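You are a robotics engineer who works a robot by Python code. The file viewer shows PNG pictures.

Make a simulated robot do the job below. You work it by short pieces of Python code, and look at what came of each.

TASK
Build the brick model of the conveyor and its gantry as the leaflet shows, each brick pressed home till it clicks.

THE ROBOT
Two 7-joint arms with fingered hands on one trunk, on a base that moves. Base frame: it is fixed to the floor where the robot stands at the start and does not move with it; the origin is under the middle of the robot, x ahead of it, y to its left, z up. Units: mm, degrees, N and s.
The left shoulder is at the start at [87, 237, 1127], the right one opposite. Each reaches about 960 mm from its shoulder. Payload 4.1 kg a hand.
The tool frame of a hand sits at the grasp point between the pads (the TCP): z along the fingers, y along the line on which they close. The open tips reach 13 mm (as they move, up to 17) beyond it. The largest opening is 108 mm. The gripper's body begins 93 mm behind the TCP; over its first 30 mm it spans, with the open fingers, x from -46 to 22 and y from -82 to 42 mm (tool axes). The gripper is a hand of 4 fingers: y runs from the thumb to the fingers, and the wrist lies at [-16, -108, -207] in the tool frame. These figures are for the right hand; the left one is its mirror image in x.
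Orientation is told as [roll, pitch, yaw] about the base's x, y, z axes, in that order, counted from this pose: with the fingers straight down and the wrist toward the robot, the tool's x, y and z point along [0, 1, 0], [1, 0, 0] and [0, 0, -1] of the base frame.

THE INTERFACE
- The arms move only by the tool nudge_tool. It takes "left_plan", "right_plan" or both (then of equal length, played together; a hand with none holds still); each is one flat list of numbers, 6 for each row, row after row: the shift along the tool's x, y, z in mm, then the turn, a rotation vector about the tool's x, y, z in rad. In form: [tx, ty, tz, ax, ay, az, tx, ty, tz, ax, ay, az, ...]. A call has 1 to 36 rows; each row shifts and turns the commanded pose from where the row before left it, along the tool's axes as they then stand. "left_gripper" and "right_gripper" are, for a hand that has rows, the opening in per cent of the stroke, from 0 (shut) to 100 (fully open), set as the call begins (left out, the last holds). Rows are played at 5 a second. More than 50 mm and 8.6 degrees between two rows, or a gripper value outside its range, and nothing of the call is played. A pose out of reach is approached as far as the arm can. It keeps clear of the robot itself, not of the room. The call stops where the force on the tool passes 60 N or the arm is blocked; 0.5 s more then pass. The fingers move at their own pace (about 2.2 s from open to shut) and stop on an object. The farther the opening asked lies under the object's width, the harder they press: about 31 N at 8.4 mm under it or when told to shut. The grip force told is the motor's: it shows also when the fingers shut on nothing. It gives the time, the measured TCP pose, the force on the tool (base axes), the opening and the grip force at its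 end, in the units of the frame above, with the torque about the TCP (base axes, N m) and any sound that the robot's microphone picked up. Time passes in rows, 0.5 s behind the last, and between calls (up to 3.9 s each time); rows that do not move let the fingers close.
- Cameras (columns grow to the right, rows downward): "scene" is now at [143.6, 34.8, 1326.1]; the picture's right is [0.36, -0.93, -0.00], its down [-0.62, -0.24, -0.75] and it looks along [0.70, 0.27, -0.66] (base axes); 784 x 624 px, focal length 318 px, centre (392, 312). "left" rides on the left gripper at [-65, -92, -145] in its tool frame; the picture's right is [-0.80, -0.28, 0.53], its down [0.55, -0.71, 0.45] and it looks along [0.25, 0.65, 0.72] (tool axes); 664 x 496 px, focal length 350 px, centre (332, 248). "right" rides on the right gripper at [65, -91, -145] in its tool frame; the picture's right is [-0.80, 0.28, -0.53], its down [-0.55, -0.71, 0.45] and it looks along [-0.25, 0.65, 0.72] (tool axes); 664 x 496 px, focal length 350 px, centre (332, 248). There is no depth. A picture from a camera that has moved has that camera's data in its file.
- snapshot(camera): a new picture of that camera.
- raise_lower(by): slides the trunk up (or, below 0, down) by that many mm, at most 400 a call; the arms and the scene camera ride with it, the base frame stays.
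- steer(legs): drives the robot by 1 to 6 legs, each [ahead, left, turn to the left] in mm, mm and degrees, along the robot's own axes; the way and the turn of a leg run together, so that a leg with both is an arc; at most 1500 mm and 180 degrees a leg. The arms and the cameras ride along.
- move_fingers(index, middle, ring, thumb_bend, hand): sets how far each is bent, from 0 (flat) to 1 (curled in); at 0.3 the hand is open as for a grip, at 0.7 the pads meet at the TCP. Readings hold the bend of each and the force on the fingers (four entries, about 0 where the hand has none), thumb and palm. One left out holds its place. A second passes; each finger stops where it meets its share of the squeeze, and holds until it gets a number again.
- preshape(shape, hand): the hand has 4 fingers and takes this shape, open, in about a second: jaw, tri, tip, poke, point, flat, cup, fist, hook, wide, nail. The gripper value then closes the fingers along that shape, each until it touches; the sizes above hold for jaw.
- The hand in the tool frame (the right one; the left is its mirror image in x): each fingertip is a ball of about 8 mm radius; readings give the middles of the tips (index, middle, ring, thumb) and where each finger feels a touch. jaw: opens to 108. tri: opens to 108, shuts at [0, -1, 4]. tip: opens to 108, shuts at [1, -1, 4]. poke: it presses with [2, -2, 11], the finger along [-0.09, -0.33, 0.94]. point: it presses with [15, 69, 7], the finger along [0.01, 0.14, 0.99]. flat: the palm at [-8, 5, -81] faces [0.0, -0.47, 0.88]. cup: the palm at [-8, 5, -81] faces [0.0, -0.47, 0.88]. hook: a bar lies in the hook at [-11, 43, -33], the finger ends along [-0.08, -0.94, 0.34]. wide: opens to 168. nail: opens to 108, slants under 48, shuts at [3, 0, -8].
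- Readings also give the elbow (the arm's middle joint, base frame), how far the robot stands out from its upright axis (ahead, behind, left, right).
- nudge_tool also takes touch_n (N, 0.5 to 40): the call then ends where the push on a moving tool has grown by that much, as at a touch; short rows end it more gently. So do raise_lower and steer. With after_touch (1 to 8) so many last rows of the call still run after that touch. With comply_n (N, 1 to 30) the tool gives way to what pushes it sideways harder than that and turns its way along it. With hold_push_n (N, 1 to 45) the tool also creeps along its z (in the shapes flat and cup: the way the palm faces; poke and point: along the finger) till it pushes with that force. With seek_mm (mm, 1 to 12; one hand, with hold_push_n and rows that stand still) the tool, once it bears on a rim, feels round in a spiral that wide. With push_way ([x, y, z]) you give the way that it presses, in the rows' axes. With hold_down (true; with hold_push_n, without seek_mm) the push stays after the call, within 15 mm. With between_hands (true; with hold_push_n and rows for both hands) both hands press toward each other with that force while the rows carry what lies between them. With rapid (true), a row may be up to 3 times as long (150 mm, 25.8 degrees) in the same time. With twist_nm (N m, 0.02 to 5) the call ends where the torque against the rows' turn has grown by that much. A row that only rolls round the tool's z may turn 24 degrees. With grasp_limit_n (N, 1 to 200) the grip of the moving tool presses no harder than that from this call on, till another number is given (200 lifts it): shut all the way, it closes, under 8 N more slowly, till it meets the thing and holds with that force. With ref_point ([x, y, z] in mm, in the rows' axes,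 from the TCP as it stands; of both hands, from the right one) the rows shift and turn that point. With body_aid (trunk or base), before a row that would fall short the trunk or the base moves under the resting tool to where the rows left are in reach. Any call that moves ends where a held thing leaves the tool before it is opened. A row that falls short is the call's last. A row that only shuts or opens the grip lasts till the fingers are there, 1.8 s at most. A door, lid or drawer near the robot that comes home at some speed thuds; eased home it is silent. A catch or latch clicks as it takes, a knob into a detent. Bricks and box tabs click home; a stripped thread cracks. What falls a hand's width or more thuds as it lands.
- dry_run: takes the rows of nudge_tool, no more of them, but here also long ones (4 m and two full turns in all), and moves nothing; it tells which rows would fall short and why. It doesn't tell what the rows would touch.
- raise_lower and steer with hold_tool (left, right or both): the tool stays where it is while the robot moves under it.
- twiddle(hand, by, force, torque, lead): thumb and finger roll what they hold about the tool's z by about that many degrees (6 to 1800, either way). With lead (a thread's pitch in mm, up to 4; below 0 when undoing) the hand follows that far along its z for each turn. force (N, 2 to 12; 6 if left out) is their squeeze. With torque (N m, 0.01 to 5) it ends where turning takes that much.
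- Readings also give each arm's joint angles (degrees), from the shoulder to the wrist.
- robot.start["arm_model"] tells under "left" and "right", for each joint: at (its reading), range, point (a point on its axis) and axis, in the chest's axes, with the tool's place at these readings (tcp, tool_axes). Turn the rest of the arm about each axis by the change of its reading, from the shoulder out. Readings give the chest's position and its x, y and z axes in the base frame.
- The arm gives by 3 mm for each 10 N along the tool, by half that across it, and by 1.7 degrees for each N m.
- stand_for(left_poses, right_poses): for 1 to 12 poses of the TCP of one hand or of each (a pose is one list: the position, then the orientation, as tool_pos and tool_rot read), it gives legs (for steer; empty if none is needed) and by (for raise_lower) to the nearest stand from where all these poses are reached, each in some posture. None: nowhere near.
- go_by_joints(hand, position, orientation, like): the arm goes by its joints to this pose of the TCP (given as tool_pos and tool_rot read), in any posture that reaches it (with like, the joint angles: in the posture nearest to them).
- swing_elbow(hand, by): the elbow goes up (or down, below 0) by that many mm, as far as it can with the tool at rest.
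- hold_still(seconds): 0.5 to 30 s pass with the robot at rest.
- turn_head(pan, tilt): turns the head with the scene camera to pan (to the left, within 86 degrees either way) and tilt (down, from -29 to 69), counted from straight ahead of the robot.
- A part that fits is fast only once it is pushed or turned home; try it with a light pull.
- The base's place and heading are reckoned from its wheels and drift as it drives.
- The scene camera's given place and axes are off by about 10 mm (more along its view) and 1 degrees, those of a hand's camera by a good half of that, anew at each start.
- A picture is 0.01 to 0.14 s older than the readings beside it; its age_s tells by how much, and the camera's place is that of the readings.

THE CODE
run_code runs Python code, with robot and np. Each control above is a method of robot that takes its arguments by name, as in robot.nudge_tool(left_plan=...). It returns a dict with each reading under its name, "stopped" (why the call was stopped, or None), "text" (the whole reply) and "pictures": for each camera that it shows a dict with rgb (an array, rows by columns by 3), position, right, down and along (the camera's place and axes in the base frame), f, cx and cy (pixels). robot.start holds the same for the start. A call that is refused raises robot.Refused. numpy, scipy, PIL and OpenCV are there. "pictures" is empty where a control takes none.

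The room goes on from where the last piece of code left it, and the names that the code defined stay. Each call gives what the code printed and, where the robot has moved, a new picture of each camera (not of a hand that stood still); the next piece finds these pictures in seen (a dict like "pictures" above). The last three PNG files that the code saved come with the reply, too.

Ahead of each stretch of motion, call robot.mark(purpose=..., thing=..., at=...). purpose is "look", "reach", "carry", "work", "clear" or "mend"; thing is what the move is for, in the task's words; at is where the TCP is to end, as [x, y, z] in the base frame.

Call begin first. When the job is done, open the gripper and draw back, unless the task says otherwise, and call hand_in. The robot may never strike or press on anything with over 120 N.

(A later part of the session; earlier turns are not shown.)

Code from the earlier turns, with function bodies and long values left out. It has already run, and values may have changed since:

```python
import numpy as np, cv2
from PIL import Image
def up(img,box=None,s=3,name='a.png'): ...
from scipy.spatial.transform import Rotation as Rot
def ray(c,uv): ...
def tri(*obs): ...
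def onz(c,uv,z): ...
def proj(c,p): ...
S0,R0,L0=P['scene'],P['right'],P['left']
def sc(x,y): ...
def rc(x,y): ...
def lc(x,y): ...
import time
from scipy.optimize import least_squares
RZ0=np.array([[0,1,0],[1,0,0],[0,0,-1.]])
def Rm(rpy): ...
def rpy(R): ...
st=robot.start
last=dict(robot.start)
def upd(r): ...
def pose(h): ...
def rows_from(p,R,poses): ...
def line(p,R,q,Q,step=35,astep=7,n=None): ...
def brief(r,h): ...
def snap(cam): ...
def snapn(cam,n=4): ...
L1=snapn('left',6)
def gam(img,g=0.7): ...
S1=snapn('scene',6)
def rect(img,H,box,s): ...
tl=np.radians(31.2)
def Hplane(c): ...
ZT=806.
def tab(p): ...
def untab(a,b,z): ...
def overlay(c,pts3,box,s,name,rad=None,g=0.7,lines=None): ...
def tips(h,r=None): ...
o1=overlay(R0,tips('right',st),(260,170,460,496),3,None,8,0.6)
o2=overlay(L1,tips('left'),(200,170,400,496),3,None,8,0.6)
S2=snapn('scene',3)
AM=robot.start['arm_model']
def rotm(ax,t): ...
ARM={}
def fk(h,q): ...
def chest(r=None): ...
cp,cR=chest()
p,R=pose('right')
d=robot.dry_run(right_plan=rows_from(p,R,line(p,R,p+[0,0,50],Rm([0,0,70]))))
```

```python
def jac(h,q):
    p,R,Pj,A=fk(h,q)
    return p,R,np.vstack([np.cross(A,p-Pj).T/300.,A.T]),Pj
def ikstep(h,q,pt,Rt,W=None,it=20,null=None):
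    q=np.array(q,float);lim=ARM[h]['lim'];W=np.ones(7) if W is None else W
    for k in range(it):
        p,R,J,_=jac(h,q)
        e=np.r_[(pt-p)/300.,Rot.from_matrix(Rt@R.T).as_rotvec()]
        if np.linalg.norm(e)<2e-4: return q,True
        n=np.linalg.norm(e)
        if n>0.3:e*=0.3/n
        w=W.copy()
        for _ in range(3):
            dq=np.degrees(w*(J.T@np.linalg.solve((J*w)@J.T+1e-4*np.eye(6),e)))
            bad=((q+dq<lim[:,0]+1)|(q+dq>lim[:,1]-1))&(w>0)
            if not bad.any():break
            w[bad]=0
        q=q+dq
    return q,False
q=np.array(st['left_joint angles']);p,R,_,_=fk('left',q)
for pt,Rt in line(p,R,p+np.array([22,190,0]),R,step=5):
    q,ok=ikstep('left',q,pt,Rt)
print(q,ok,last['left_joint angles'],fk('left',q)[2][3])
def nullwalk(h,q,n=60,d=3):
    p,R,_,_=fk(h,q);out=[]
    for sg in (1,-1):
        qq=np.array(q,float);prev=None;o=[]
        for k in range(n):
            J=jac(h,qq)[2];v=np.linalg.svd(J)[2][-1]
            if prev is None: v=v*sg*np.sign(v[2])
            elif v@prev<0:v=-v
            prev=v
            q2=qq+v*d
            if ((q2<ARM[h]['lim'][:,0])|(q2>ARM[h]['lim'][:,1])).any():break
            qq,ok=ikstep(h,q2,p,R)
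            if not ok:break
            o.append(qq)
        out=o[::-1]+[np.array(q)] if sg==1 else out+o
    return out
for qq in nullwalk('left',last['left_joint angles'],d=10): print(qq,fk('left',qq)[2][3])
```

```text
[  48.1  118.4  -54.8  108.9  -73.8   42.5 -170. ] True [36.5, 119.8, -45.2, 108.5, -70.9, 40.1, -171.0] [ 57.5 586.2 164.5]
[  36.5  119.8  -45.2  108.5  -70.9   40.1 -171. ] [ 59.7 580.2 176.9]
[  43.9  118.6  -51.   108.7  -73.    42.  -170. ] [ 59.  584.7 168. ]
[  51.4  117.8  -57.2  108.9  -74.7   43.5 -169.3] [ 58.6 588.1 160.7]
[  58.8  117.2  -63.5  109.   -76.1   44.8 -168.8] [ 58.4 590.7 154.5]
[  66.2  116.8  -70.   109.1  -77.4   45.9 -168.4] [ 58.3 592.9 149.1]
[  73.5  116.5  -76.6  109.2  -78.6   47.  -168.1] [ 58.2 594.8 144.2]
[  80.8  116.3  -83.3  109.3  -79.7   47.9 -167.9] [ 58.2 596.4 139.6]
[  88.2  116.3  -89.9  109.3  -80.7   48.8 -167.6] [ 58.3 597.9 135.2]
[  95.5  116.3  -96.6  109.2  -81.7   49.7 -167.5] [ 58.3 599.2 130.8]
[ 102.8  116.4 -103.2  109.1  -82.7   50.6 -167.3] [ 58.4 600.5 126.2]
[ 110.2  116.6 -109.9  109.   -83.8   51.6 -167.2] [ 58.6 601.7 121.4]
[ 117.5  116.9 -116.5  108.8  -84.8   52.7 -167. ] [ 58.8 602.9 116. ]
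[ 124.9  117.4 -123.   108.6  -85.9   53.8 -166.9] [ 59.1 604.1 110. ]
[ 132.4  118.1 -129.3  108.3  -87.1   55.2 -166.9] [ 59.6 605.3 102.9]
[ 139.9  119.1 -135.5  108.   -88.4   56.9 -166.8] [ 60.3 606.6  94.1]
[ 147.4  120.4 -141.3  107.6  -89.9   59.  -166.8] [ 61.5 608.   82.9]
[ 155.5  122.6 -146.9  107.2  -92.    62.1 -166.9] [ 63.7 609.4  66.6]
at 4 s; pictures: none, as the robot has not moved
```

```python
def Rz(d): return rotm(np.array([0,0,1.]),np.radians(d))
# everything here in the table frame (a,b,z)
LEAF=dict(o=np.array([42,171,806.]),u=np.array([0,1.,0]),v=np.array([np.sin(tl),0,np.cos(tl)]),w=420,h=299)
def dleaf(P,L=None):
    L=L or LEAF
    d=P-L['o'];u=np.clip(d@L['u'],0,L['w']);v=np.clip(d@L['v'],0,L['h'])
    return np.linalg.norm(d-u[:,None]*L['u']-v[:,None]*L['v'],axis=1)
def spheres(h,Pj,p,R):
    s=1 if h=='right' else -1
    P=[];r=[]
    for t in np.linspace(0,1,6):P.append(Pj[1]+(Pj[3]-Pj[1])*t);r.append(65)
    P.append(Pj[4]);r.append(60)
    for t in np.linspace(0.2,1,6):P.append(Pj[4]+(Pj[5]-Pj[4])*t);r.append(55)
    P.append(Pj[6]);r.append(45)
    for x,y,z,rr in [(-14,-75,-160,38),(-12,-45,-115,38),(-12,5,-90,38),(65,-91,-150,28),(0,-35,-60,22),(-10,25,-45,30)]:
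        P.append(p+R@np.array([s*x,y,z]));r.append(rr)
    return np.array(P),np.array(r)
def wrist_ik(h,pt,Rt,rng,n=12):
    sols=[];lim=ARM[h]['lim']
    for k in range(n):
        q=np.array([rng.uniform(20,140),rng.uniform(10,110),rng.uniform(-100,20),rng.uniform(40,120),rng.uniform(20,140),rng.uniform(-100,-10),rng.uniform(-100,100)])
        q,ok=ikstep(h,q,pt,Rt,it=40)
        if ok: sols.append(q)
        if len(sols)>=1:break
    return sols
rng=np.random.default_rng(0)
def evalpose(h,stand,p,yaw,verbose=False):
    a0,b0,hd,zc=stand;Rs=Rz(hd);t=np.array([a0,b0,zc]);Rt=Rz(yaw)@RZ0
    s=wrist_ik(h,Rs.T@(np.array(p)-t),Rs.T@Rt,rng)
    if not s:return None
    res=[]
    for q in nullwalk(h,s[0],n=20,d=12):
        Pj=fk(h,q)[2]@Rs.T+t
        S,r=spheres(h,Pj,np.array(p),Rt)
        res.append((round(float((dleaf(S)-r).min())),round(float((600-S[:,0]-r).min())),Pj[3].round(),q.round()))
    return res
stand=(-180,380,0,1280)
for h,p,yaw in [('right',(354,153,850),90),('right',(354,153,840),0),('right',(563,143,818),70),('right',(557,321,818),70),('right',(350,455,812),0),('right',(60,84,818),60),('left',(306,153,822),-90),('left',(306,90,822),-90),('left',(140,640,818),-70)]:
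    res=evalpose(h,stand,p,yaw);print(h,p,yaw)
    if res:
        for x in res[::3]:print('   ',*x)
```

```text
right (354, 153, 850) 90
    41 175 [ 49.  66. 938.] [  19.   12.    3.  104.   54. -112.  -64.]
    112 175 [ 46. -39. 978.] [ 19.  31. -14. 106.  70. -94. -55.]
    127 175 [  67. -118. 1055.] [ 26.  48. -33. 107.  82. -74. -50.]
    127 175 [ 102. -153. 1143.] [ 39.  60. -55. 107.  93. -55. -49.]
    127 175 [ 141. -152. 1221.] [ 56.  65. -80. 107. 104. -40. -52.]
    127 175 [ 178. -127. 1284.] [  73.   64. -102.  106.  120.  -28.  -61.]
    127 175 [ 209.  -91. 1326.] [  84.   59. -117.  103.  143.  -22.  -78.]
right (354, 153, 840) 0
    -55 191 [-39. 268. 925.] [  7. -20.   8. 116. -14. -82. -13.]
    -35 191 [-58. 147. 900.] [  3.  -0.  -9. 117.  -6. -84.   9.]
    0 191 [-46.  19. 922.] [  5.  21. -25. 119.   2. -82.  33.]
    6 191 [ -5. -83. 986.] [ 13.  40. -41. 120.   8. -77.  55.]
    6 191 [  51. -140. 1072.] [ 26.  54. -62. 122.  11. -71.  76.]
    6 191 [ 108. -154. 1154.] [ 43.  61. -85. 122.  10. -65.  95.]
    6 191 [ 159. -137. 1226.] [  62.   62. -109.  121.    7.  -59.  113.]
    6 191 [ 208.  -94. 1292.] [  80.   57. -133.  120.    3.  -54.  132.]
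right (563, 143, 818) 70
    19 -14 [ 212.   88. 1066.] [  50.   12.   40.   33. -160.   83.   85.]
    50 -14 [ 212.   58. 1076.] [  49.   19.   16.   28. -136.   77.   90.]
    72 -14 [ 215.   38. 1090.] [  50.   24.  -10.   25. -112.   71.   92.]
    87 -14 [ 219.   24. 1104.] [ 52.  29. -35.  25. -88.  65.  93.]
    101 -14 [ 223.   12. 1120.] [ 55.  32. -60.  26. -63.  60.  92.]
    116 -14 [ 230.    2. 1142.] [ 60.  35. -84.  29. -38.  54.  89.]
    132 -14 [ 240.   -2. 1170.] [  66.   37. -108.   35.  -14.   48.   83.]
    145 -14 [ 253.    6. 1201.] [  72.   37. -129.   41.   12.   44.   73.]
right (557, 321, 818) 70
    58 -8 [ 245.  282. 1175.] [ 79. -13. 108.  35. -47. -69. -94.]
    20 -8 [ 229.  286. 1141.] [ 71. -16.  81.  38. -26. -75. -88.]
    -21 -8 [ 213.  276. 1103.] [ 62. -15.  54.  43.  -6. -79. -80.]
    -59 -8 [ 200.  246. 1067.] [ 54. -10.  28.  47.  13. -81. -70.]
    -58 -8 [ 195.  196. 1044.] [ 48.  -2.   3.  52.  33. -78. -59.]
    -28 -8 [ 202.  136. 1047.] [ 48.   9. -21.  56.  53. -70. -48.]
    27 -8 [ 222.   85. 1081.] [ 52.  20. -45.  59.  73. -58. -40.]
    77 -8 [ 247.   62. 1137.] [ 61.  26. -69.  60.  93. -45. -38.]
    107 -8 [ 270.   73. 1192.] [ 72.  28. -90.  58. 116. -34. -43.]
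    125 -8 [ 283.  104. 1228.] [  79.   24. -107.   53.  143.  -29.  -57.]
right (350, 455, 812) 0
    -51 195 [-51. 299. 936.] [  7. -22. -34.  88. -35. -75.  35.]
    -51 195 [ 16. 208. 924.] [ 17.  -6. -49.  92. -20. -85.  54.]
    -49 195 [ 99. 139. 957.] [ 31.   7. -65.  96.  -5. -89.  74.]
    -24 195 [ 182.  105. 1027.] [ 46.  16. -83.  99.  10. -88.  95.]
    -7 195 [ 249.  115. 1122.] [  64.   18. -101.  102.   22.  -81.  115.]
    1 195 [ 283.  168. 1222.] [  82.   15. -120.  103.   31.  -70.  135.]
    -3 195 [ 277.  254. 1304.] [  98.    5. -137.  104.   36.  -56.  155.]
right (60, 84, 818) 60
    40 489 [-292. -144. 1088.] [-37.  52. -13. 144.  51. -54. -31.]
    40 489 [-222. -212. 1168.] [-31.  72. -31. 142.  37. -34. -10.]
    40 489 [-170. -233. 1207.] [-22.  82. -47. 140.  19. -23.  10.]
    40 489 [-132. -240. 1229.] [-10.  86. -63. 137.  -1. -17.  31.]
    40 489 [-101. -242. 1243.] [  2.  89. -77. 133. -21. -13.  54.]
    40 489 [ -73. -241. 1255.] [ 14.  90. -90. 130. -41. -12.  77.]
    40 489 [ -39. -238. 1268.] [  30.   90. -105.  127.  -59.  -12.   99.]
    40 489 [   7. -227. 1282.] [  49.   87. -126.  125.  -72.  -17.  115.]
left (306, 153, 822) -90
    -44 223 [ 48. 455. 970.] [ 26. -21. -33.  79.  24. -83. -42.]
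    -39 223 [116. 529. 980.] [ 36.  -6. -50.  83.  40. -73. -25.]
    -58 223 [ 190.  577. 1035.] [ 49.   5. -69.  86.  53. -57.  -9.]
    12 223 [ 248.  584. 1120.] [ 65.  10. -89.  87.  61. -39.   5.]
    56 223 [ 275.  553. 1204.] [  80.    9. -108.   87.   62.  -20.   23.]
    56 223 [ 277.  523. 1245.] [  88.    6. -121.   85.   47.   -7.   47.]
    56 223 [ 276.  514. 1252.] [  90.    5. -126.   81.   24.   -1.   73.]
    56 223 [ 276.  515. 1247.] [  89.    4. -126.   75.   -1.    4.   98.]
    56 218 [ 275.  523. 1233.] [  87.    5. -122.   70.  -27.   10.  120.]
    56 215 [ 273.  539. 1206.] [  81.    7. -112.   65.  -54.   18.  138.]
left (306, 90, 822) -90
    -51 223 [ 80. 436. 998.] [ 34. -22. -39.  68.  29. -74. -35.]
    -44 223 [ 147.  492. 1019.] [ 45. -10. -58.  72.  45. -63. -19.]
    -42 223 [ 211.  519. 1080.] [ 59.  -2. -78.  74.  59. -48.  -5.]
    33 223 [ 251.  507. 1163.] [ 75.   0. -98.  76.  70. -29.   9.]
    55 223 [ 256.  463. 1238.] [  89.   -3. -117.   76.   75.  -10.   25.]
    56 223 [ 251.  445. 1257.] [  94.   -6. -127.   74.   58.   -0.   49.]
    56 223 [ 251.  448. 1251.] [  93.   -6. -130.   70.   33.    4.   74.]
    56 223 [ 253.  455. 1238.] [  91.   -5. -129.   64.    7.    8.   98.]
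    56 223 [ 254.  466. 1219.] [  87.   -4. -123.   58.  -20.   14.  119.]
left (140, 640, 818) -70
    26 375 [ 153.  908. 1323.] [  80.   69. -135.  134.  159.   19.  -96.]
at 4 s; pictures: none, as the robot has not moved
```

```python
p,R=pose('right')
robot.mark(purpose='reach',thing='the bricks behind the leaflet',at=[730.,55.,1225.])
r=upd(robot.raise_lower(by=190));brief(r,'right');print(r['chest position'])
R1=snapn('right',3);L2=snapn('left',3);ST1=dict(last)
r=upd(robot.steer(legs=[[0,200,-11.1],[145,160,0]]))
print(r['text'])
r=upd(robot.turn_head(pan=-8,tilt=52))
R2=snapn('right',4);L3=snapn('left',4);S3=snapn('scene',4);ST2=dict(last)
```

```text
t 6.7 stop: None | right pos [539.7, -157.9, 1222.7] rot [-0.2, 0.1, 0.0] F [-0.4, -0.3, 0.2] T [0.02, -0.01, -0.01] w 107.6 gf 0.1
[4.4, 1.0, 1307.0]
clock: 10.3
left_tool_pos: [773.9, 727.4, 1207.7]
left_tool_rot: [-0.1, 0.1, -10.6]
left_wrist_force: [-0.4, 0.4, -0.4]
left_ft_torque: [0.02, 0.02, -0.01]
left_grip_width: 107.9
left_finger_force: 0.0
left_shape: jaw
left_bend: [0.3, 0.3, 0.3, 0.3]
left_finger forces: [0.0, 0.1, 0.0, 0.0, 0.0, 0.0]
left_fingertips: [[-8.3, 61.7, 3.7], [9.9, 62.3, 3.8], [27.9, 62.2, -0.1], [7.2, -61.0, 2.1]]
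left_joint angles: [38.3, 119.7, -46.5, 108.7, -71.4, 40.6, -170.7]
left_elbow: [365.4, 892.1, 1480.7]
right_tool_pos: [699.1, 75.9, 1223.1]
right_tool_rot: [-0.1, 0.1, -10.6]
right_wrist_force: [0.7, 0.1, -0.8]
right_ft_torque: [0.01, 0.0, -0.04]
right_grip_width: 107.6
right_finger_force: 0.1
right_shape: jaw
right_bend: [0.3, 0.3, 0.3, 0.3]
right_finger forces: [0.0, 0.1, 0.0, 0.0, 0.1, 0.0]
right_fingertips: [[9.3, 60.8, 4.5], [-10.3, 62.6, 4.1], [-28.4, 62.1, -0.5], [-6.6, -61.5, 1.7]]
right_joint angles: [76.0, 62.5, -44.4, 120.4, -111.3, 97.2, -111.9]
right_elbow: [471.2, -222.4, 1355.7]
trunk travel left (down, up): [-815.0, 125.0]
robot x, y, heading: [197.8, 337.1, -10.6]
stands out: [621.0, 289.0, 663.0, 568.0]
chest position: [200.3, 331.3, 1309.8]
chest axes: [[0.9828, -0.1844, -0.003], [0.1844, 0.9828, -0.0011], [0.0031, 0.0006, 1.0]]
head pan, tilt: [20.9, 68.7]
at 12 s; pictures: scene, right, left
```

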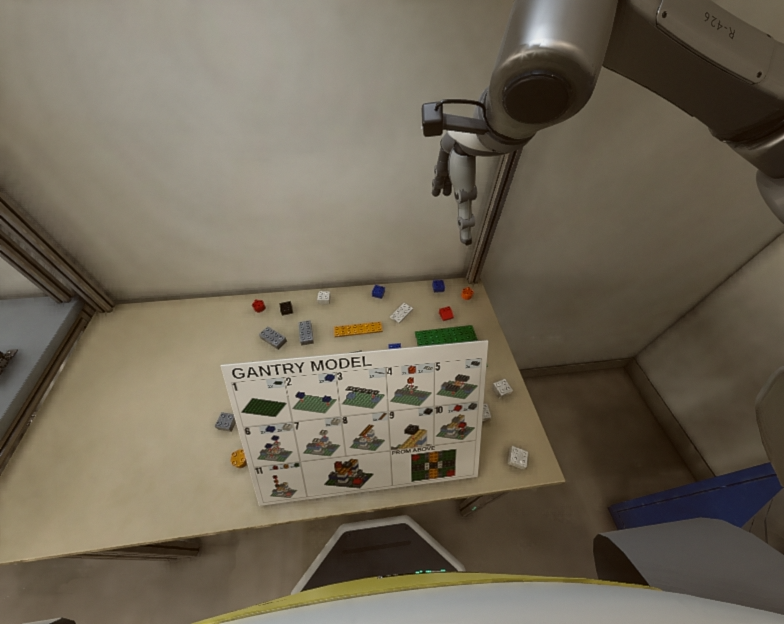

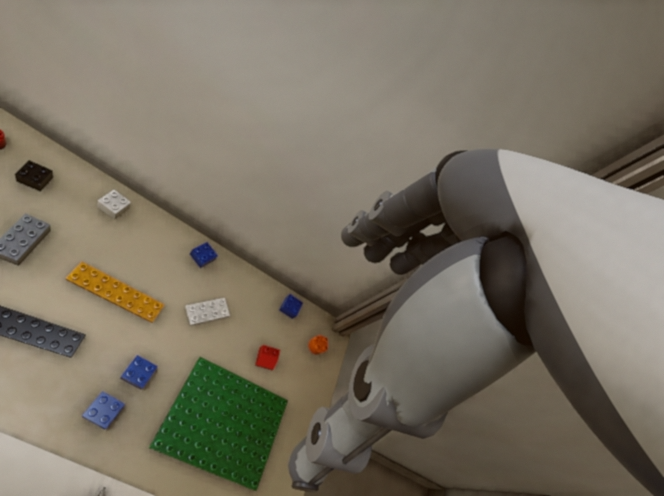

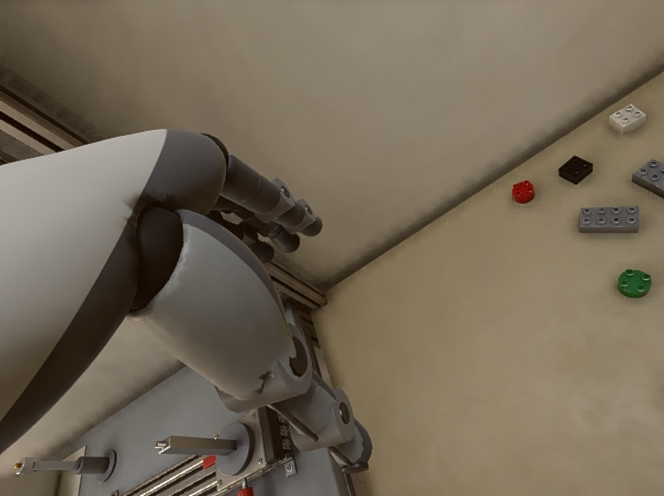

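```python
up(gam(R2['rgb'],0.75),(0,120,350,496),4,'a.png')
up(gam(S3['rgb'],0.75),(200,260,560,510),4,'b.png')
up(gam(R1['rgb'],0.75),(0,100,400,496),3,'c.png')
```

```text
at 12 s; pictures: a.png, b.png, c.png
```

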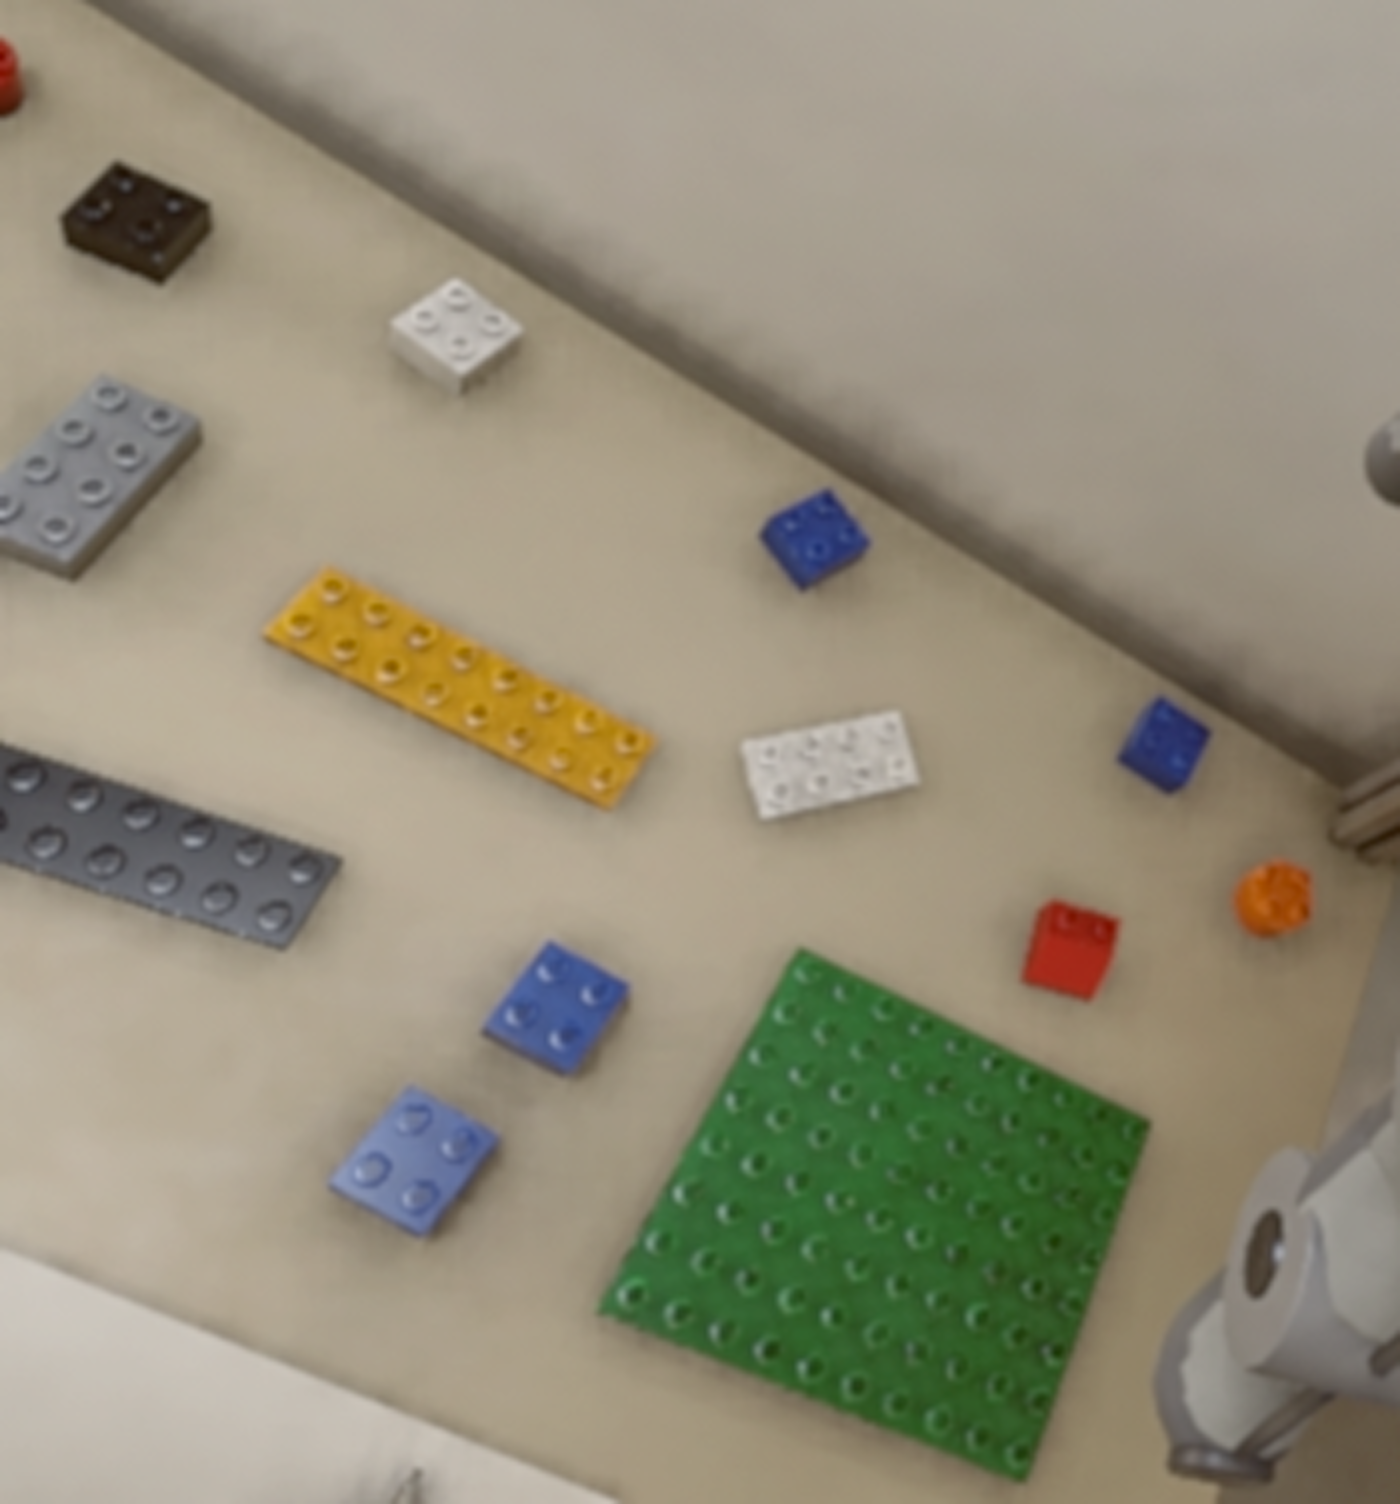

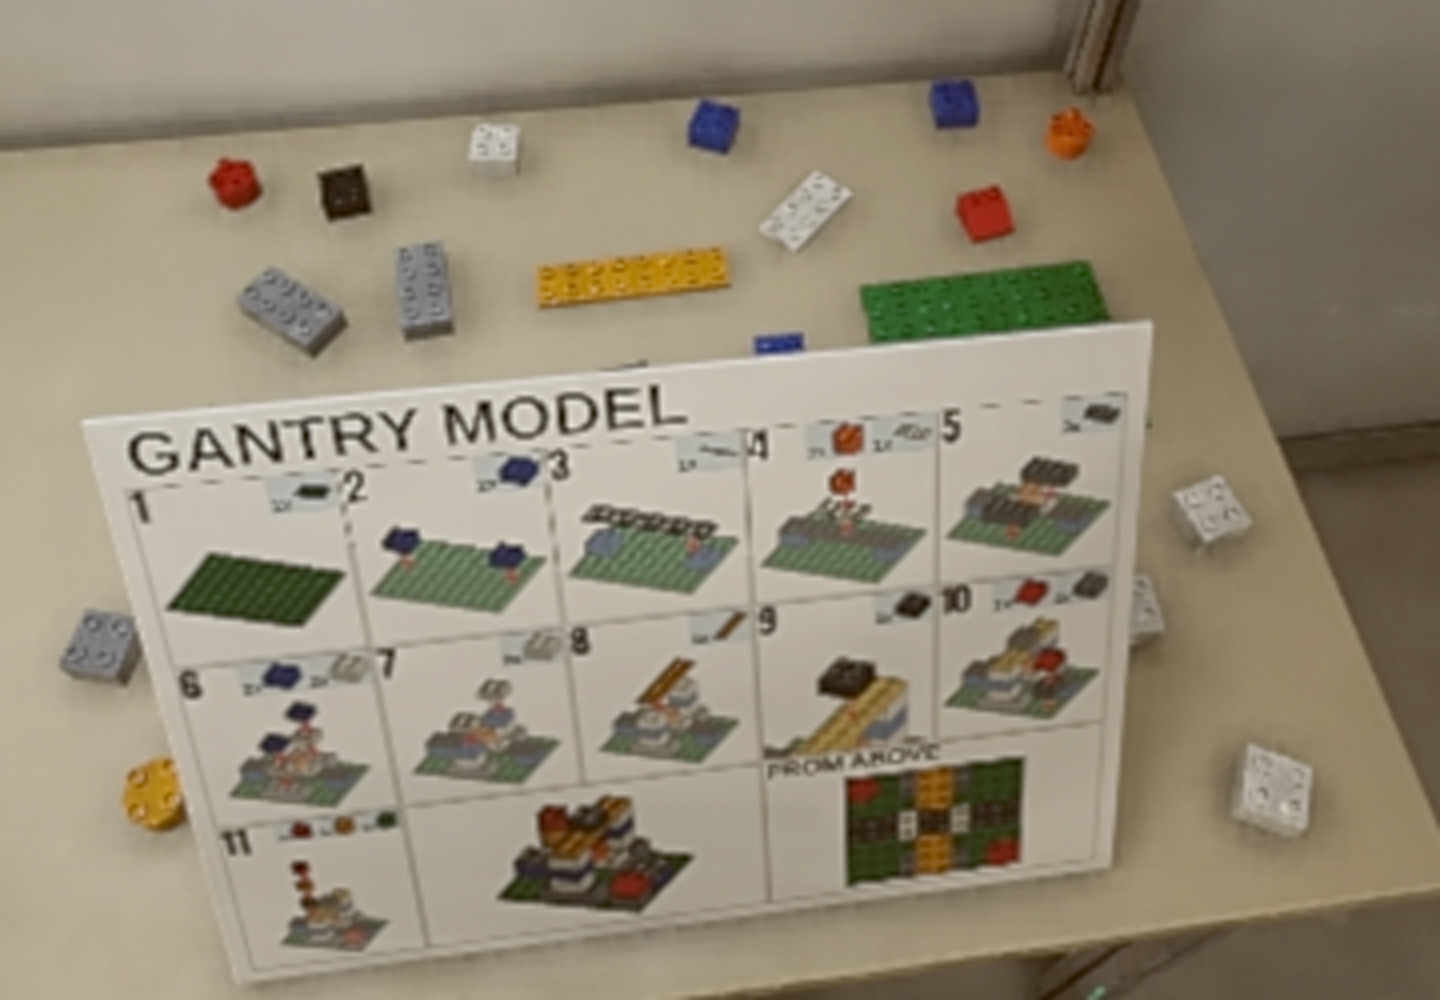

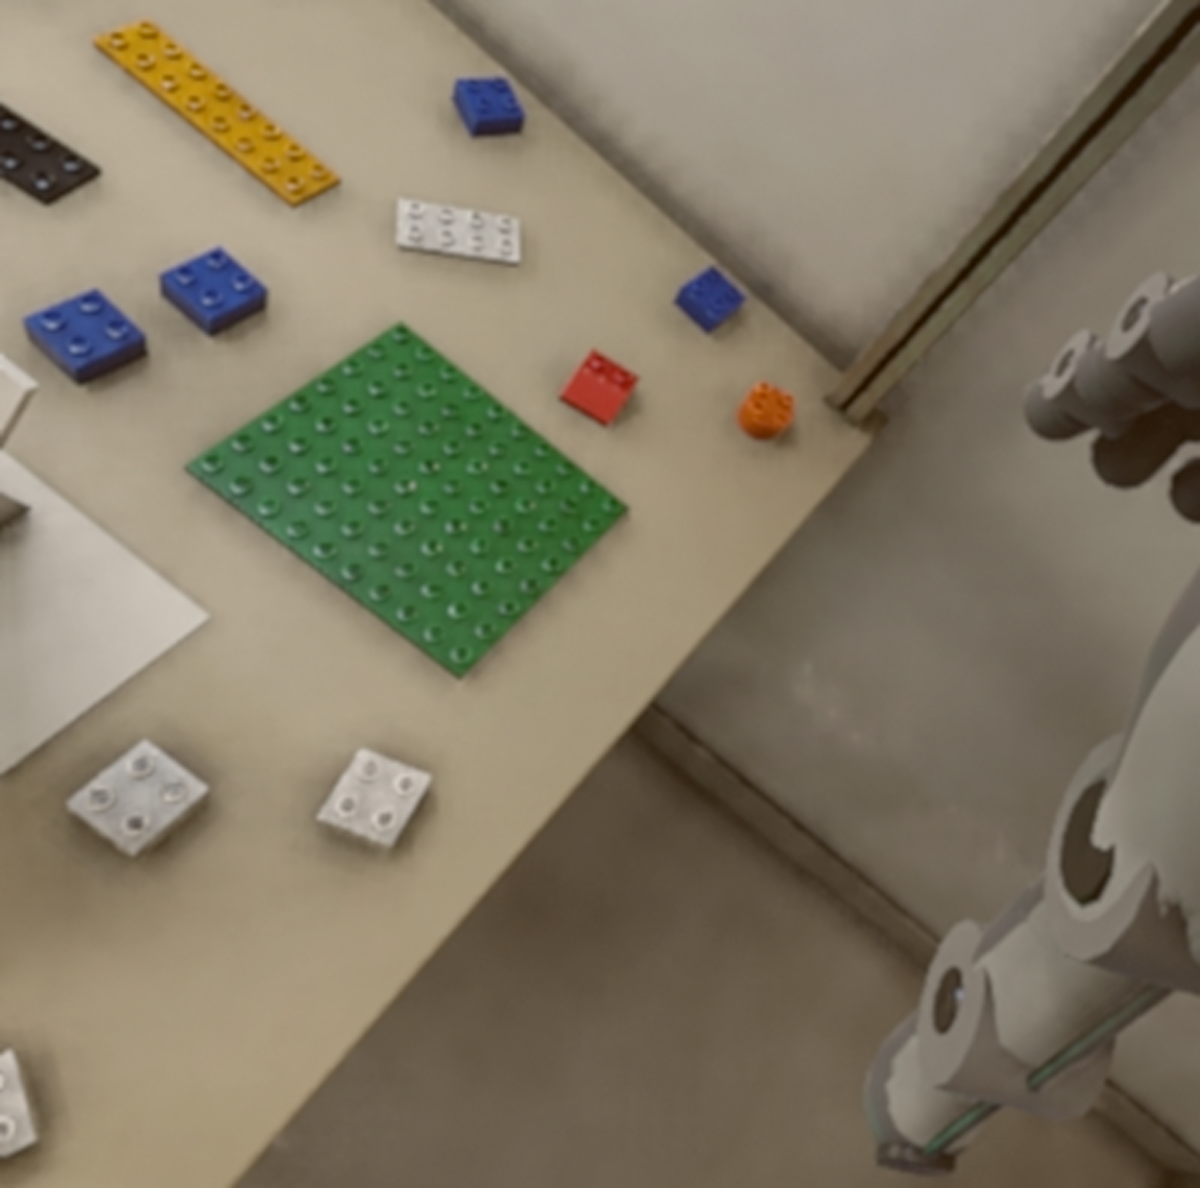

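```python
for c,n,s_ in [(S1,'scene',0),(S2,'scene',0),(S3,'scene',1),(R0,'right',0),(R1,'right',0),(R2,'right',1),(L0,'left',0),(L1,'left',0),(L2,'left',0),(L3,'left',1)]:
    c['cam']=n;c['stand']=s_
CAL={k:np.zeros(6) for k in ('scene','right','left')}   # rotvec (rad), shift (mm) in camera axes
ST0=np.zeros(3)
def cc(c,cal=None,st0=None):
    cal=CAL[c['cam']] if cal is None else cal; st0=ST0 if st0 is None else st0
    M=np.stack([c['right'],c['down'],c['along']],1);u,_,vt=np.linalg.svd(M);M=u@vt
    pos=c['position']+M@cal[3:6];M=M@Rot.from_rotvec(cal[:3]).as_matrix()
    if c.get('stand',1)==0:
        Q=rotm(np.array([0,0,1.]),st0[2]);pos=Q@pos+np.r_[st0[:2],0];M=Q@M
    d=dict(c);d.update(position=pos,right=M[:,0],down=M[:,1],along=M[:,2]);return d
r0=lambda x,y:(x/3,y/3);r1=lambda x,y:(x/3,100+y/3);r2=lambda x,y:(x/4,120+y/4);s3=lambda x,y:(200+x/4,260+y/4);s2=lambda x,y:(x/2,y/2);s1=sc;l3=lambda x,y:(x,y)
OBS=[]
def ob(name,loc,*vs):
    for c,uv in vs:OBS.append((name,np.array(loc,float),c,np.array(uv,float)))
zs=9
ob('base',(-56,-72,zs),(R0,r0(542,797)),(R1,r1(461,654)),(R2,r2(1019,1452)))
ob('base',(56,-72,zs),(R0,r0(728,628)),(R1,r1(614,505)),(R2,r2(1136,1130)))
ob('base',(56,72,zs),(R0,r0(453,395)),(R1,r1(401,334)),(R2,r2(806,972)))
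ob('base',(-56,72,zs),(R0,r0(202,524)),(R1,r1(212,464)),(R2,r2(633,1295)))
ob('base',(64,-80,5),(S1,s1(1207,597)),(S3,s3(1089,260)),(S2,s2(1107,308)))
ob('base',(-64,-80,3),(S1,s1(1152,754)),(S2,s2(1061,391)))
ob('base',(64,80,5),(S3,s3(860,285)))
zb=22
ob('blue1',(0,0,zb),(R0,r0(832,385)),(R1,r1(712,291)),(R2,r2(1170,735)),(S3,s3(955,94)),(S1,s1(1173,414)),(S2,s2(1111,191)))
ob('blue2',(0,0,zb),(R0,r0(553,131)),(R1,r1(489,96)),(R2,r2(820,527)),(S3,s3(715,117)))
ob('blue3',(0,0,zb),(R0,r0(206,289)),(R1,r1(213,278)),(R2,r2(557,1003)))
ob('blue4',(0,0,zb),(R1,r1(85,324)),(R2,r2(416,1156)))
ob('whiteA',(0,0,zb),(S1,s1(1001,1086)),(S3,s3(1277,782)),(S2,s2(960,544)))
ob('whiteB',(0,0,zb),(R0,r0(91,951)),(R1,r1(137,794)),(S1,s1(980,849)),(S2,s2(963,436)))
ob('whiteC',(0,0,zb),(R0,r0(437,970)),(R1,r1(377,794)),(S1,s1(1153,837)),(S2,s2(1053,432)),(S3,s3(1215,503)))
ob('whiteD',(0,0,zb),(R2,r2(458,319)),(S3,s3(495,141)),(L3,(626.5,113.5)))
ob('black',(0,0,zb),(R2,r2(136,207)),(S3,s3(343,183)),(L3,(576,165.5)))
ob('red',(0,0,zb),(S3,s3(233,174)),(L3,(523.5,187)))
ob('green',(0,0,zb),(L3,(635,281)))
ob('orange',(0,0,zb),(R0,r0(909,522)),(R1,r1(771,400)),(R2,r2(1284,890)),(S3,s3(1072,123)),(S1,s1(1280,485)))
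ob('grey22',(0,0,zb),(L1,(343.5,264.5)),(S3,s3(98,637)))
ob('yellow',(0,0,zb),(L1,(387.3,310)),(S3,s3(155,786)))
ob('greyA',(-24,-8,zb),(R2,r2(56,526)),(S3,s3(436,311)));ob('greyA',(24,8,zb),(R2,r2(109,396)),(S3,s3(406,252)))
ob('greyB',(8,24,zb),(L3,(587,211.5)),(S3,s3(272,277)));ob('greyB',(-8,-24,zb),(L3,(631,221)),(S3,s3(312,331)))
ob('slope',(8,8,zb),(R0,r0(702,452)),(R1,r1(598,361)),(R2,r2(1067,919)));ob('slope',(8,-8,zb),(R0,r0(735,472)),(R1,r1(623,377)),(R2,r2(1101,929)))
ob('yplate',(8,56,zs),(R1,r1(147,31)),(R2,r2(333,588)));ob('yplate',(-8,-56,zs),(R0,r0(312,203)),(R1,r1(294,184)),(R2,r2(601,776)))
ob('yplate',(16,64,5),(S3,s3(537,266)));ob('yplate',(16,-64,5),(S3,s3(727,246)))
ob('wplate',(8,24,zs),(R0,r0(466,253)),(R1,r1(416,210)),(R2,r2(770,753)));ob('wplate',(-8,-24,zs),(R0,r0(581,308)),(R1,r1(506,245)),(R2,r2(898,765)))
ob('kplate',(8,-72,zs),(R1,r1(72,165)),(R2,r2(303,866)));ob('kplate',(-8,-8,zs),(R2,r2(47,843)));ob('kplate',(8,8,zs),(R2,r2(23,775)))
# free points
FOBS=[('lTR',S1,s1(1021,350)),('lTR',S2,s2(1033,92)),('lTR',S3,s3(1153,321)),('lTR',R1,r1(38,388)),
('lTL',S1,s1(200,78)),('lTL',S3,s3(82,420)),('lTL',L1,(275,74.5)),
('lBL',S1,s1(93,632)),('lBL',S3,s3(240,982)),('lBL',L1,(461.5,381)),('lBL',S2,s2(487,322)),
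('lBR',S1,s1(770,1035)),('lBR',S3,s3(1112,866)),('lBR',S2,s2(852,521)),
('foot',S1,s1(940,735)),('foot',R0,r0(200,727)),('foot',R1,r1(210,617)),('foot',S2,s2(949,382)),
('tFR',S1,s1(1165,1365)),('tFR',S2,s2(1018,652)),('tFR',S3,(566,481.5))]
names=sorted({o[0] for o in OBS});fn=sorted({o[0] for o in FOBS})
x0=[0]*18+[0,0,0,ZT]
for n in names:
    o=[o for o in OBS if o[0]==n][0];x0+=list(onz(o[2],o[3],ZT+20)[:2])+[{'wplate':-1.0,'greyB':-0.9}.get(n,-0.2)]
for n in fn:
    o=[o for o in FOBS if o[0]==n][0];x0+=list(onz(o[1],o[2],1060 if n[:2]=='lT' else ZT))
def unpack(x):
    cal={k:x[6*i:6*i+6] for i,k in enumerate(('scene','right','left'))};k=22
    ob_={n:x[k+3*i:k+3*i+3] for i,n in enumerate(names)};k+=3*len(names)
    fp={n:x[k+3*i:k+3*i+3] for i,n in enumerate(fn)}
    return cal,x[18:21],x[21],ob_,fp
def res(x):
    cal,s0,zt,ob_,fp=unpack(x);C={}
    def g(c):
        if id(c) not in C:C[id(c)]=cc(c,cal[c['cam']],s0)
        return C[id(c)]
    r=[]
    for n,loc,c,uv in OBS:
        o=ob_[n];r+=list((proj(g(c),rotm(np.array([0,0,1.]),o[2])@loc+[o[0],o[1],zt])-uv)/0.5)
    for n,c,uv in FOBS:r+=list((proj(g(c),fp[n])-uv)/0.6)
    for n in ('foot','tFR','lBL','lBR'):r.append((fp[n][2]-zt-1)/2)
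    r+=list(cal['scene']/[.017,.017,.017,10,10,14])+list(cal['right']/[.01,.01,.01,5,5,7])+list(cal['left']/[.01,.01,.01,5,5,7])+list(s0/[10,10,.02])
    r+=[ob_[n][2]*.01 for n in names]
    return np.array(r)
s=least_squares(res,np.array(x0,float),loss='soft_l1',x_scale='jac')
cal,s0,zt,ob_,fp=unpack(s.x)
print(np.sqrt(np.mean(s.fun**2)),zt,s0[:2],np.degrees(s0[2]))
for k in cal:print(k,np.degrees(cal[k][:3]).round(2).tolist(),cal[k][3:])
for n in names:print(n,ob_[n][:2],np.degrees(ob_[n][2]).round(1))
print(fp,np.linalg.norm(fp['lTL']-fp['lTR']),np.linalg.norm(fp['lBR']-fp['lTR']))
print([(OBS[i][0],OBS[i][2]['cam'],s.fun[2*i:2*i+2]) for i in range(len(OBS)) if np.abs(s.fun[2*i:2*i+2]).max()>2])
```

```text
0.7028069490017725 800.2928812093784 [0.6 3.8] -0.17906234061047763
scene [1.02, 0.35, -1.37] [ 6.1 -1.7  5.3]
right [-0.16, -0.31, -0.1] [-1.1 -1.4  2.7]
left [0.15, 0.37, -0.39] [ 4.3  4.  -3.1]
base [700.7  -0.5] -9.0
black [948.9 381.6] -0.0
blue1 [906.6 -54.3] 0.0
blue2 [935.6 122.1] 0.0
blue3 [731.7 137.3] -0.0
blue4 [679.6 156.3] -0.0
green [776.4 481.9] 0.0
grey22 [669.2 537.9] 0.0
greyA [852.6 342.8] -4.0
greyB [858.2 426.8] -50.9
kplate [747.9 297.3] -2.3
orange [ 856.6 -123.5] -0.0
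red [978.8 452.8] 0.0
slope [804.7 -36. ] 2.8
whiteA [416.9 -22.6] 0.0
whiteB [522.8   4.6] -0.0
whiteC [560.  -69.4] -0.0
whiteD [959.4 276.3] 0.0
wplate [848.5  80.2] 34.6
yellow [582.7 511.4] -0.0
yplate [828.4 209. ] -9.1
{'foot': array([598.3,  34.7, 801.6]), 'lBL': array([488.8, 480.5, 806.5]), 'lBR': array([411.6,  69.2, 804. ]), 'lTL': array([ 635.8,  454.1, 1067.4]), 'lTR': array([ 557.9,   42.3, 1065.1]), 'tFR': array([350.6, -95.3, 801.6])} 419.04611354842945 300.45218155322283
[('base', 'right', array([-2.1,  0.4])), ('base', 'right', array([-2.1, -0.1])), ('base', 'scene', array([-0.5,  2.4])), ('greyB', 'scene', array([-3.7, -0.4]))]
at 12 s; pictures: none, as the robot has not moved
```

```python
from scipy.ndimage import map_coordinates,gaussian_filter
for k in cal:CAL[k]=cal[k].copy()
ST0=s0.copy();ZT=float(zt)
G=dict(H=19.2,T=6.4,TB=6.4,rs=4.6,ri=2.7,hs=3.6,gap=0.1,lip=3.2)
TYPES={'base':(8,10,'TB','box'),'kplate':(2,10,'T','box'),'yplate':(2,8,'T','box'),'wplate':(2,4,'T','box'),'greyA':(4,2,'H','box'),'greyB':(2,4,'H','box'),'slope':(2,2,'H','slope')}
for n in names:
    if n not in TYPES:TYPES[n]=(2,2,'H','round' if n in('red','green','yellow','orange') else 'box')
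# pose of a piece: (R, t) with t the middle of its underside
OBJ={n:(Rz(np.degrees(ob_[n][2])),np.array([ob_[n][0],ob_[n][1],ZT])) for n in names}
def yawof(R): return float(np.degrees(np.arctan2(R[1,0],R[0,0])))
def studs(n):
    nx,ny,hk,kind=TYPES[n]
    s=[(16*(i-(nx-1)/2),16*(j-(ny-1)/2)) for i in range(nx) for j in range(ny)]
    return np.array([q for q in s if kind!='slope' or q[0]>0])
def model_edges(n,cam,g=None,ds=2.0,st=True):
    """points, tangents, class in the piece's frame; cam = camera place in that frame"""
    g=g or G;nx,ny,hk,kind=TYPES[n];h=g[hk];a=nx*8-g['gap'];b=ny*8-g['gap'];P=[];T=[];K=[]
    h0=G[hk];a0=nx*8;b0=ny*8
    def seg(p,q,k,L=None):
        p=np.array(p,float);q=np.array(q,float);L0=np.linalg.norm(q-p);m=max(2,int((L or L0)/ds+0.3));t=(np.arange(m)+.5)/m
        t=0.5+(t-.5)*max(0.5,1-2.0/(L or L0))
        P.append(p+(q-p)*t[:,None]);T.append(np.tile((q-p)/L0,(m,1)));K.append(np.full(m,k))
    def ring(c,r,m,k):
        t=np.arange(m)*2*np.pi/m
        P.append(np.c_[c[0]+r*np.cos(t),c[1]+r*np.sin(t),np.full(m,c[2])]);T.append(np.c_[-np.sin(t),np.cos(t),0*t]);K.append(np.full(m,k))
    if kind=='box':
        cs=[(-a,-b),(a,-b),(a,b),(-a,b)]
        for i in range(4):
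            p,q=cs[i],cs[(i+1)%4];L=2*(a0 if i%2==0 else b0)
            seg(p+(h,),q+(h,),0,L);seg(p+(0,),q+(0,),1,L);seg(p+(0,),p+(h,),2,19 if hk=='H' else 4)
    elif kind=='slope':
        l=g['lip']
        for y in(-b,b):
            seg((0,y,h),(a,y,h),0,16);seg((0,y,h),(-a,y,l),0,22);seg((-a,y,0),(a,y,0),1,32);seg((a,y,0),(a,y,h),2,19)
        seg((a,-b,h),(a,b,h),0,32);seg((0,-b,h),(0,b,h),0,32);seg((-a,-b,l),(-a,b,l),0,32);seg((-a,-b,0),(-a,b,0),1,32);seg((a,-b,0),(a,b,0),1,32)
    else:
        ring((0,0,h),a,48,0);ring((0,0,0),a,48,1)
        d=np.hypot(*cam[:2]);th=np.arctan2(cam[1],cam[0]);al=np.arccos(min(1,a/max(d,a+.01)))
        for t in(th+al,th-al):seg((a*np.cos(t),a*np.sin(t),0),(a*np.cos(t),a*np.sin(t),h),2,19)
    if st:
        for q in studs(n):
            ring((q[0],q[1],h+g['hs']),g['rs'],12,3);ring((q[0],q[1],h+g['hs']),g['ri'],8,4)
    return np.vstack(P),np.vstack(T),np.concatenate(K)
def hits(n,o,d):
    """does the ray o+t d (0<t<1) hit the piece (piece's frame)"""
    nx,ny,hk,kind=TYPES[n];h=G[hk];e=0.25;a=nx*8-G['gap']-e;b=ny*8-G['gap']-e
    def slab(lo,hi,k):
        dd=np.where(np.abs(d[:,k])<1e-9,1e-9,d[:,k]);t1=(lo-o[:,k])/dd;t2=(hi-o[:,k])/dd;return np.minimum(t1,t2),np.maximum(t1,t2)
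    def cyl(c,r,z0,z1):
        ox=o[:,:2]-c;A=(d[:,:2]**2).sum(1)+1e-9;B=(ox*d[:,:2]).sum(1);C=(ox**2).sum(1)-r*r;D=B*B-A*C;sq=np.sqrt(np.maximum(D,0))
        l,u=slab(z0,z1,2);return (D>0)&(np.maximum(np.maximum((-B-sq)/A,l),0)<np.minimum(np.minimum((-B+sq)/A,u),1))
    if kind=='round':m=cyl(np.zeros(2),a,e,h-e)
    else:
        ss=[slab(-a,a,0),slab(-b,b,1),slab(e,h-e,2)];lo=np.maximum(np.max([s[0] for s in ss],0),0);hi=np.minimum(np.min([s[1] for s in ss],0),1)
        if kind=='slope':
            nn=np.array([-(h-G['lip'])/16,0,1.]);f0=o@nn-h+2*e;fd=d@nn;t=-f0/np.where(np.abs(fd)<1e-9,1e-9,fd)
            hi=np.where(fd>0,np.minimum(hi,t),hi);lo=np.where(fd<0,np.maximum(lo,t),lo)
        m=lo<hi
    for q in studs(n):m=m|cyl(q,G['rs'],h,h+G['hs']-e)
    return m
def visible(c,Pw,objs):
    v=np.ones(len(Pw),bool);cp=c['position'];uv=proj(c,Pw);u0=uv.mean(0);ext=np.abs(uv-u0).max()
    for n,(R,t) in objs.items():
        w=(t-cp)@c['along']
        if w<10 or np.abs(proj(c,t)-u0).max()>ext+(max(TYPES[n][:2])*12+25)*c['f']/w*1.6:continue
        v&=~hits(n,(Pw-t)@R,(cp-Pw)@R)
    H,W=c['rgb'].shape[:2]
    v&=(uv[:,0]>4)&(uv[:,0]<W-4)&(uv[:,1]>4)&(uv[:,1]<H-4)&((Pw-cp)@c['along']>10)
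    if c.get('mask') is not None:
        v&=~c['mask'][np.clip(uv[:,1].astype(int),0,H-1),np.clip(uv[:,0].astype(int),0,W-1)]
    return v
def prep(c):
    if 'flt' not in c:c['flt']=np.stack([gaussian_filter(255*(c['rgb'][...,k]/255.)**0.7,0.5) for k in range(3)])
    return c['flt']
def search(c,uv,nrm,rng_):
    F=prep(c);s=np.arange(-rng_-1,rng_+1.01,0.25)
    xy=uv[:,None,:]+s[None,:,None]*nrm[:,None,:]-0.5;tg=np.c_[-nrm[:,1],nrm[:,0]]
    pr=0
    for o in(-.7,0,.7):
        q=xy+o*tg[:,None,:];pr=pr+np.stack([map_coordinates(F[k],[q[...,1],q[...,0]],order=1,mode='nearest') for k in range(3)],-1)/3
    g=np.linalg.norm(pr[:,4:]-pr[:,:-4],axis=-1);s=s[2:-2]
    pk=np.zeros_like(g,bool);pk[:,1:-1]=(g[:,1:-1]>=g[:,:-2])&(g[:,1:-1]>g[:,2:])
    sc_=np.where(pk,g*np.exp(-.5*(s/(0.8*rng_))**2),0);i=np.clip(sc_.argmax(1),1,len(s)-2);r=np.arange(len(i))
    a,b,c_=g[r,i-1],g[r,i],g[r,i+1];off=s[i]+0.25*np.clip(0.5*(a-c_)/np.minimum(a-2*b+c_,-1e-6),-1,1)
    return off,np.where(sc_.max(1)>0,b,0)
KW=np.array([1,0.7,1,0.6,0.5])
def measure(c0,n,objs,rng_,cal=None,st=True):
    c=cc(c0,cal);prep(c0);c['flt']=c0['flt'];R,t=objs[n]
    P_,T_,K_=model_edges(n,(c['position']-t)@R,st=st);Pw=P_@R.T+t
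    v=visible(c,Pw,objs);idx=np.nonzero(v)[0]
    if len(idx)<3:return None
    uv=proj(c,Pw[idx]);tg=proj(c,Pw[idx]+0.2*T_[idx]@R.T)-uv;tg/=np.linalg.norm(tg,axis=1)[:,None]+1e-9;nr=np.c_[-tg[:,1],tg[:,0]]
    off,gm=search(c,uv,nr,rng_);w=np.clip((gm-3)/15,0,1)*KW[K_[idx]];ok=w>0.05
    return dict(n=n,c=c0,idx=idx[ok],P=P_[idx][ok],uv=(uv+off[:,None]*nr)[ok],nr=nr[ok],w=w[ok],K=K_[idx][ok],cam=(c['position']-t)@R,st=st,nvis=len(idx),off=off[ok])
def mres(m,R,t,c,P=None): return ((proj(c,(m['P'] if P is None else P)@R.T+t)-m['uv'])*m['nr']).sum(1)*m['w']
def fit(n,views,objs=None,dof='xyY',rngs=(4,3,2,1.5,1.5),prior=None,frame=None,verbose=True):
    """dof letters: x y z shift, A B Y turn about x y z (axes of frame)"""
    objs=OBJ if objs is None else objs;Fm=np.eye(3) if frame is None else frame;ix=['xyzABY'.index(d) for d in dof];R0_,t0_=objs[n];x=np.zeros(len(ix));h=G[TYPES[n][2]]
    def ps(x):
        v=np.zeros(6);v[ix]=x;R=Rot.from_rotvec(Fm@np.radians(v[3:])).as_matrix()@R0_
        return R,t0_+Fm@v[:3]+(R0_[:,2]-R[:,2])*h/2
    pr=np.array([(prior or {}).get(d,50) for d in dof],float)
    for rg in rngs:
        ms=[m for m in (measure(c,n,objs,rg) for c in views) if m is not None and len(m['w'])];cs=[cc(m['c']) for m in ms]
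        if not ms:return None
        s=least_squares(lambda x:np.concatenate([mres(m,*ps(x),c) for m,c in zip(ms,cs)]+[x/pr]),x,loss='cauchy',f_scale=0.15*rg+0.1);x=s.x;objs[n]=ps(x)
    rr=np.concatenate([mres(m,*ps(x),c)/m['w'] for m,c in zip(ms,cs)]);q=(np.abs(rr)<0.6).sum()/sum(m['nvis'] for m in ms)
    if verbose:print(n,'moved',dict(zip(dof,np.round(x,2).tolist())),'at',objs[n][1].round(2).tolist(),'yaw %.1f'%yawof(objs[n][0]),'inl %.2f'%q,'n',len(rr))
    return q
def draw(c0,objs,ns,box=None,s=4,name=None,g=0.7,pad=25):
    c=cc(c0);allp=[]
    for n in ns:
        R,t=objs[n];P_,T_,K_=model_edges(n,(c['position']-t)@R,ds=1.5);Pw=P_@R.T+t;allp.append(proj(c,Pw[visible(c,Pw,objs)]))
    allp=np.vstack(allp);H,W=c['rgb'].shape[:2]
    if box is None:box=(max(0,int(allp[:,0].min()-pad)),max(0,int(allp[:,1].min()-pad)),min(W,int(allp[:,0].max()+pad)),min(H,int(allp[:,1].max()+pad)))
    o=cv2.resize(gam(c['rgb'],g)[box[1]:box[3],box[0]:box[2]],None,fx=s,fy=s,interpolation=cv2.INTER_CUBIC)
    for uv in allp:cv2.circle(o,tuple(int(v*16) for v in((uv-box[:2])*s-0.5)),14,(255,0,255),-1,cv2.LINE_AA,4)
    if name:Image.fromarray(o).save(name)
    return o
def leafmask(c0):
    c=cc(c0);m=np.zeros(c['rgb'].shape[:2],np.uint8);Q=np.array([fp[k] for k in('lTL','lTR','lBR','lBL')])
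    if ((Q-c['position'])@c['along']>20).all():cv2.fillPoly(m,[np.int32(proj(c,Q))],1)
    return cv2.dilate(m,np.ones((5,5)))>0
for c in(S1,S2,S3,L1):c['mask']=leafmask(c)
VIEWS=[R0,R1,R2,L1,L3,S1,S2,S3]
t0=time.time()
for n in names:
    if TYPES[n][:2]==(2,2) and n!='slope':
        best=(-1,None);t=OBJ[n][1].copy()
        for y in range(-45,45,10):
            OBJ[n]=(Rz(y),t.copy());q=fit(n,VIEWS,rngs=(2,1.5),verbose=False)
            if q>best[0]:best=(q,OBJ[n])
        OBJ[n]=best[1]
    fit(n,VIEWS,rngs=(2,1.5,1.5))
print(time.time()-t0)
draw(R0,OBJ,names,(0,0,350,370),4,'a.png');draw(R2,OBJ,names,(0,120,350,496),4,'b.png')
```

```text
base moved {'x': -0.4, 'y': -0.42, 'Y': -0.24} at [700.32, -0.87, 800.29] yaw -9.2 inl 0.60 n 9913
black moved {'x': 0.03, 'y': 0.01, 'Y': 0.26} at [949.63, 382.52, 800.29] yaw -1.3 inl 0.47 n 729
blue1 moved {'x': 0.29, 'y': -0.15, 'Y': 0.17} at [907.4, -57.25, 800.29] yaw -10.8 inl 0.51 n 1104
blue2 moved {'x': -0.06, 'y': -0.03, 'Y': -0.26} at [935.8, 120.83, 800.29] yaw -32.4 inl 0.51 n 757
blue3 moved {'x': 0.0, 'y': 0.01, 'Y': 0.01} at [731.34, 136.56, 800.29] yaw -12.2 inl 0.56 n 640
blue4 moved {'x': -0.02, 'y': 0.01, 'Y': 0.03} at [679.18, 155.98, 800.29] yaw -15.3 inl 0.64 n 505
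green moved {'x': -0.01, 'y': 0.01, 'Y': -0.03} at [777.27, 481.18, 800.29] yaw 21.4 inl 0.77 n 170
grey22 moved {'x': -0.01, 'y': 0.01, 'Y': -0.02} at [668.58, 538.19, 800.29] yaw -26.4 inl 0.71 n 374
greyA moved {'x': -0.8, 'y': -0.37, 'Y': 0.54} at [851.77, 342.39, 800.29] yaw -3.5 inl 0.68 n 862
greyB moved {'x': 0.07, 'y': -0.5, 'Y': 0.4} at [858.3, 426.3, 800.29] yaw -50.5 inl 0.74 n 639
kplate moved {'x': -0.42, 'y': -0.47, 'Y': -0.3} at [747.51, 296.79, 800.29] yaw -2.6 inl 0.52 n 550
orange moved {'x': 0.02, 'y': 0.0, 'Y': -16.01} at [855.25, -125.91, 800.29] yaw 0.4 inl 0.52 n 959
red moved {'x': 0.07, 'y': 0.17, 'Y': 2.09} at [979.57, 454.78, 800.29] yaw -22.4 inl 0.55 n 361
slope moved {'x': -0.34, 'y': -0.56, 'Y': -0.37} at [804.32, -36.57, 800.29] yaw 2.4 inl 0.55 n 961
whiteA moved {'x': -0.05, 'y': -0.03, 'Y': -0.23} at [416.16, -23.09, 800.29] yaw -38.0 inl 0.63 n 643
whiteB moved {'x': 0.02, 'y': -0.01, 'Y': 0.13} at [522.86, 4.3, 800.29] yaw -10.7 inl 0.66 n 822
whiteC moved {'x': 0.0, 'y': -0.01, 'Y': -0.02} at [559.89, -69.66, 800.29] yaw 4.4 inl 0.68 n 959
whiteD moved {'x': -0.0, 'y': -0.04, 'Y': -0.13} at [958.7, 275.62, 800.29] yaw -16.3 inl 0.63 n 789
wplate moved {'x': -0.55, 'y': -0.41, 'Y': -0.68} at [847.91, 79.82, 800.29] yaw 33.9 inl 0.60 n 1271
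yellow moved {'x': -0.01, 'y': 0.02, 'Y': -0.16} at [582.52, 511.53, 800.29] yaw 0.0 inl 0.67 n 269
yplate moved {'x': -0.38, 'y': 0.15, 'Y': 0.0} at [828.05, 209.11, 800.29] yaw -9.1 inl 0.60 n 2156
38.03611159324646
at 12 s; pictures: a.png, b.png
```

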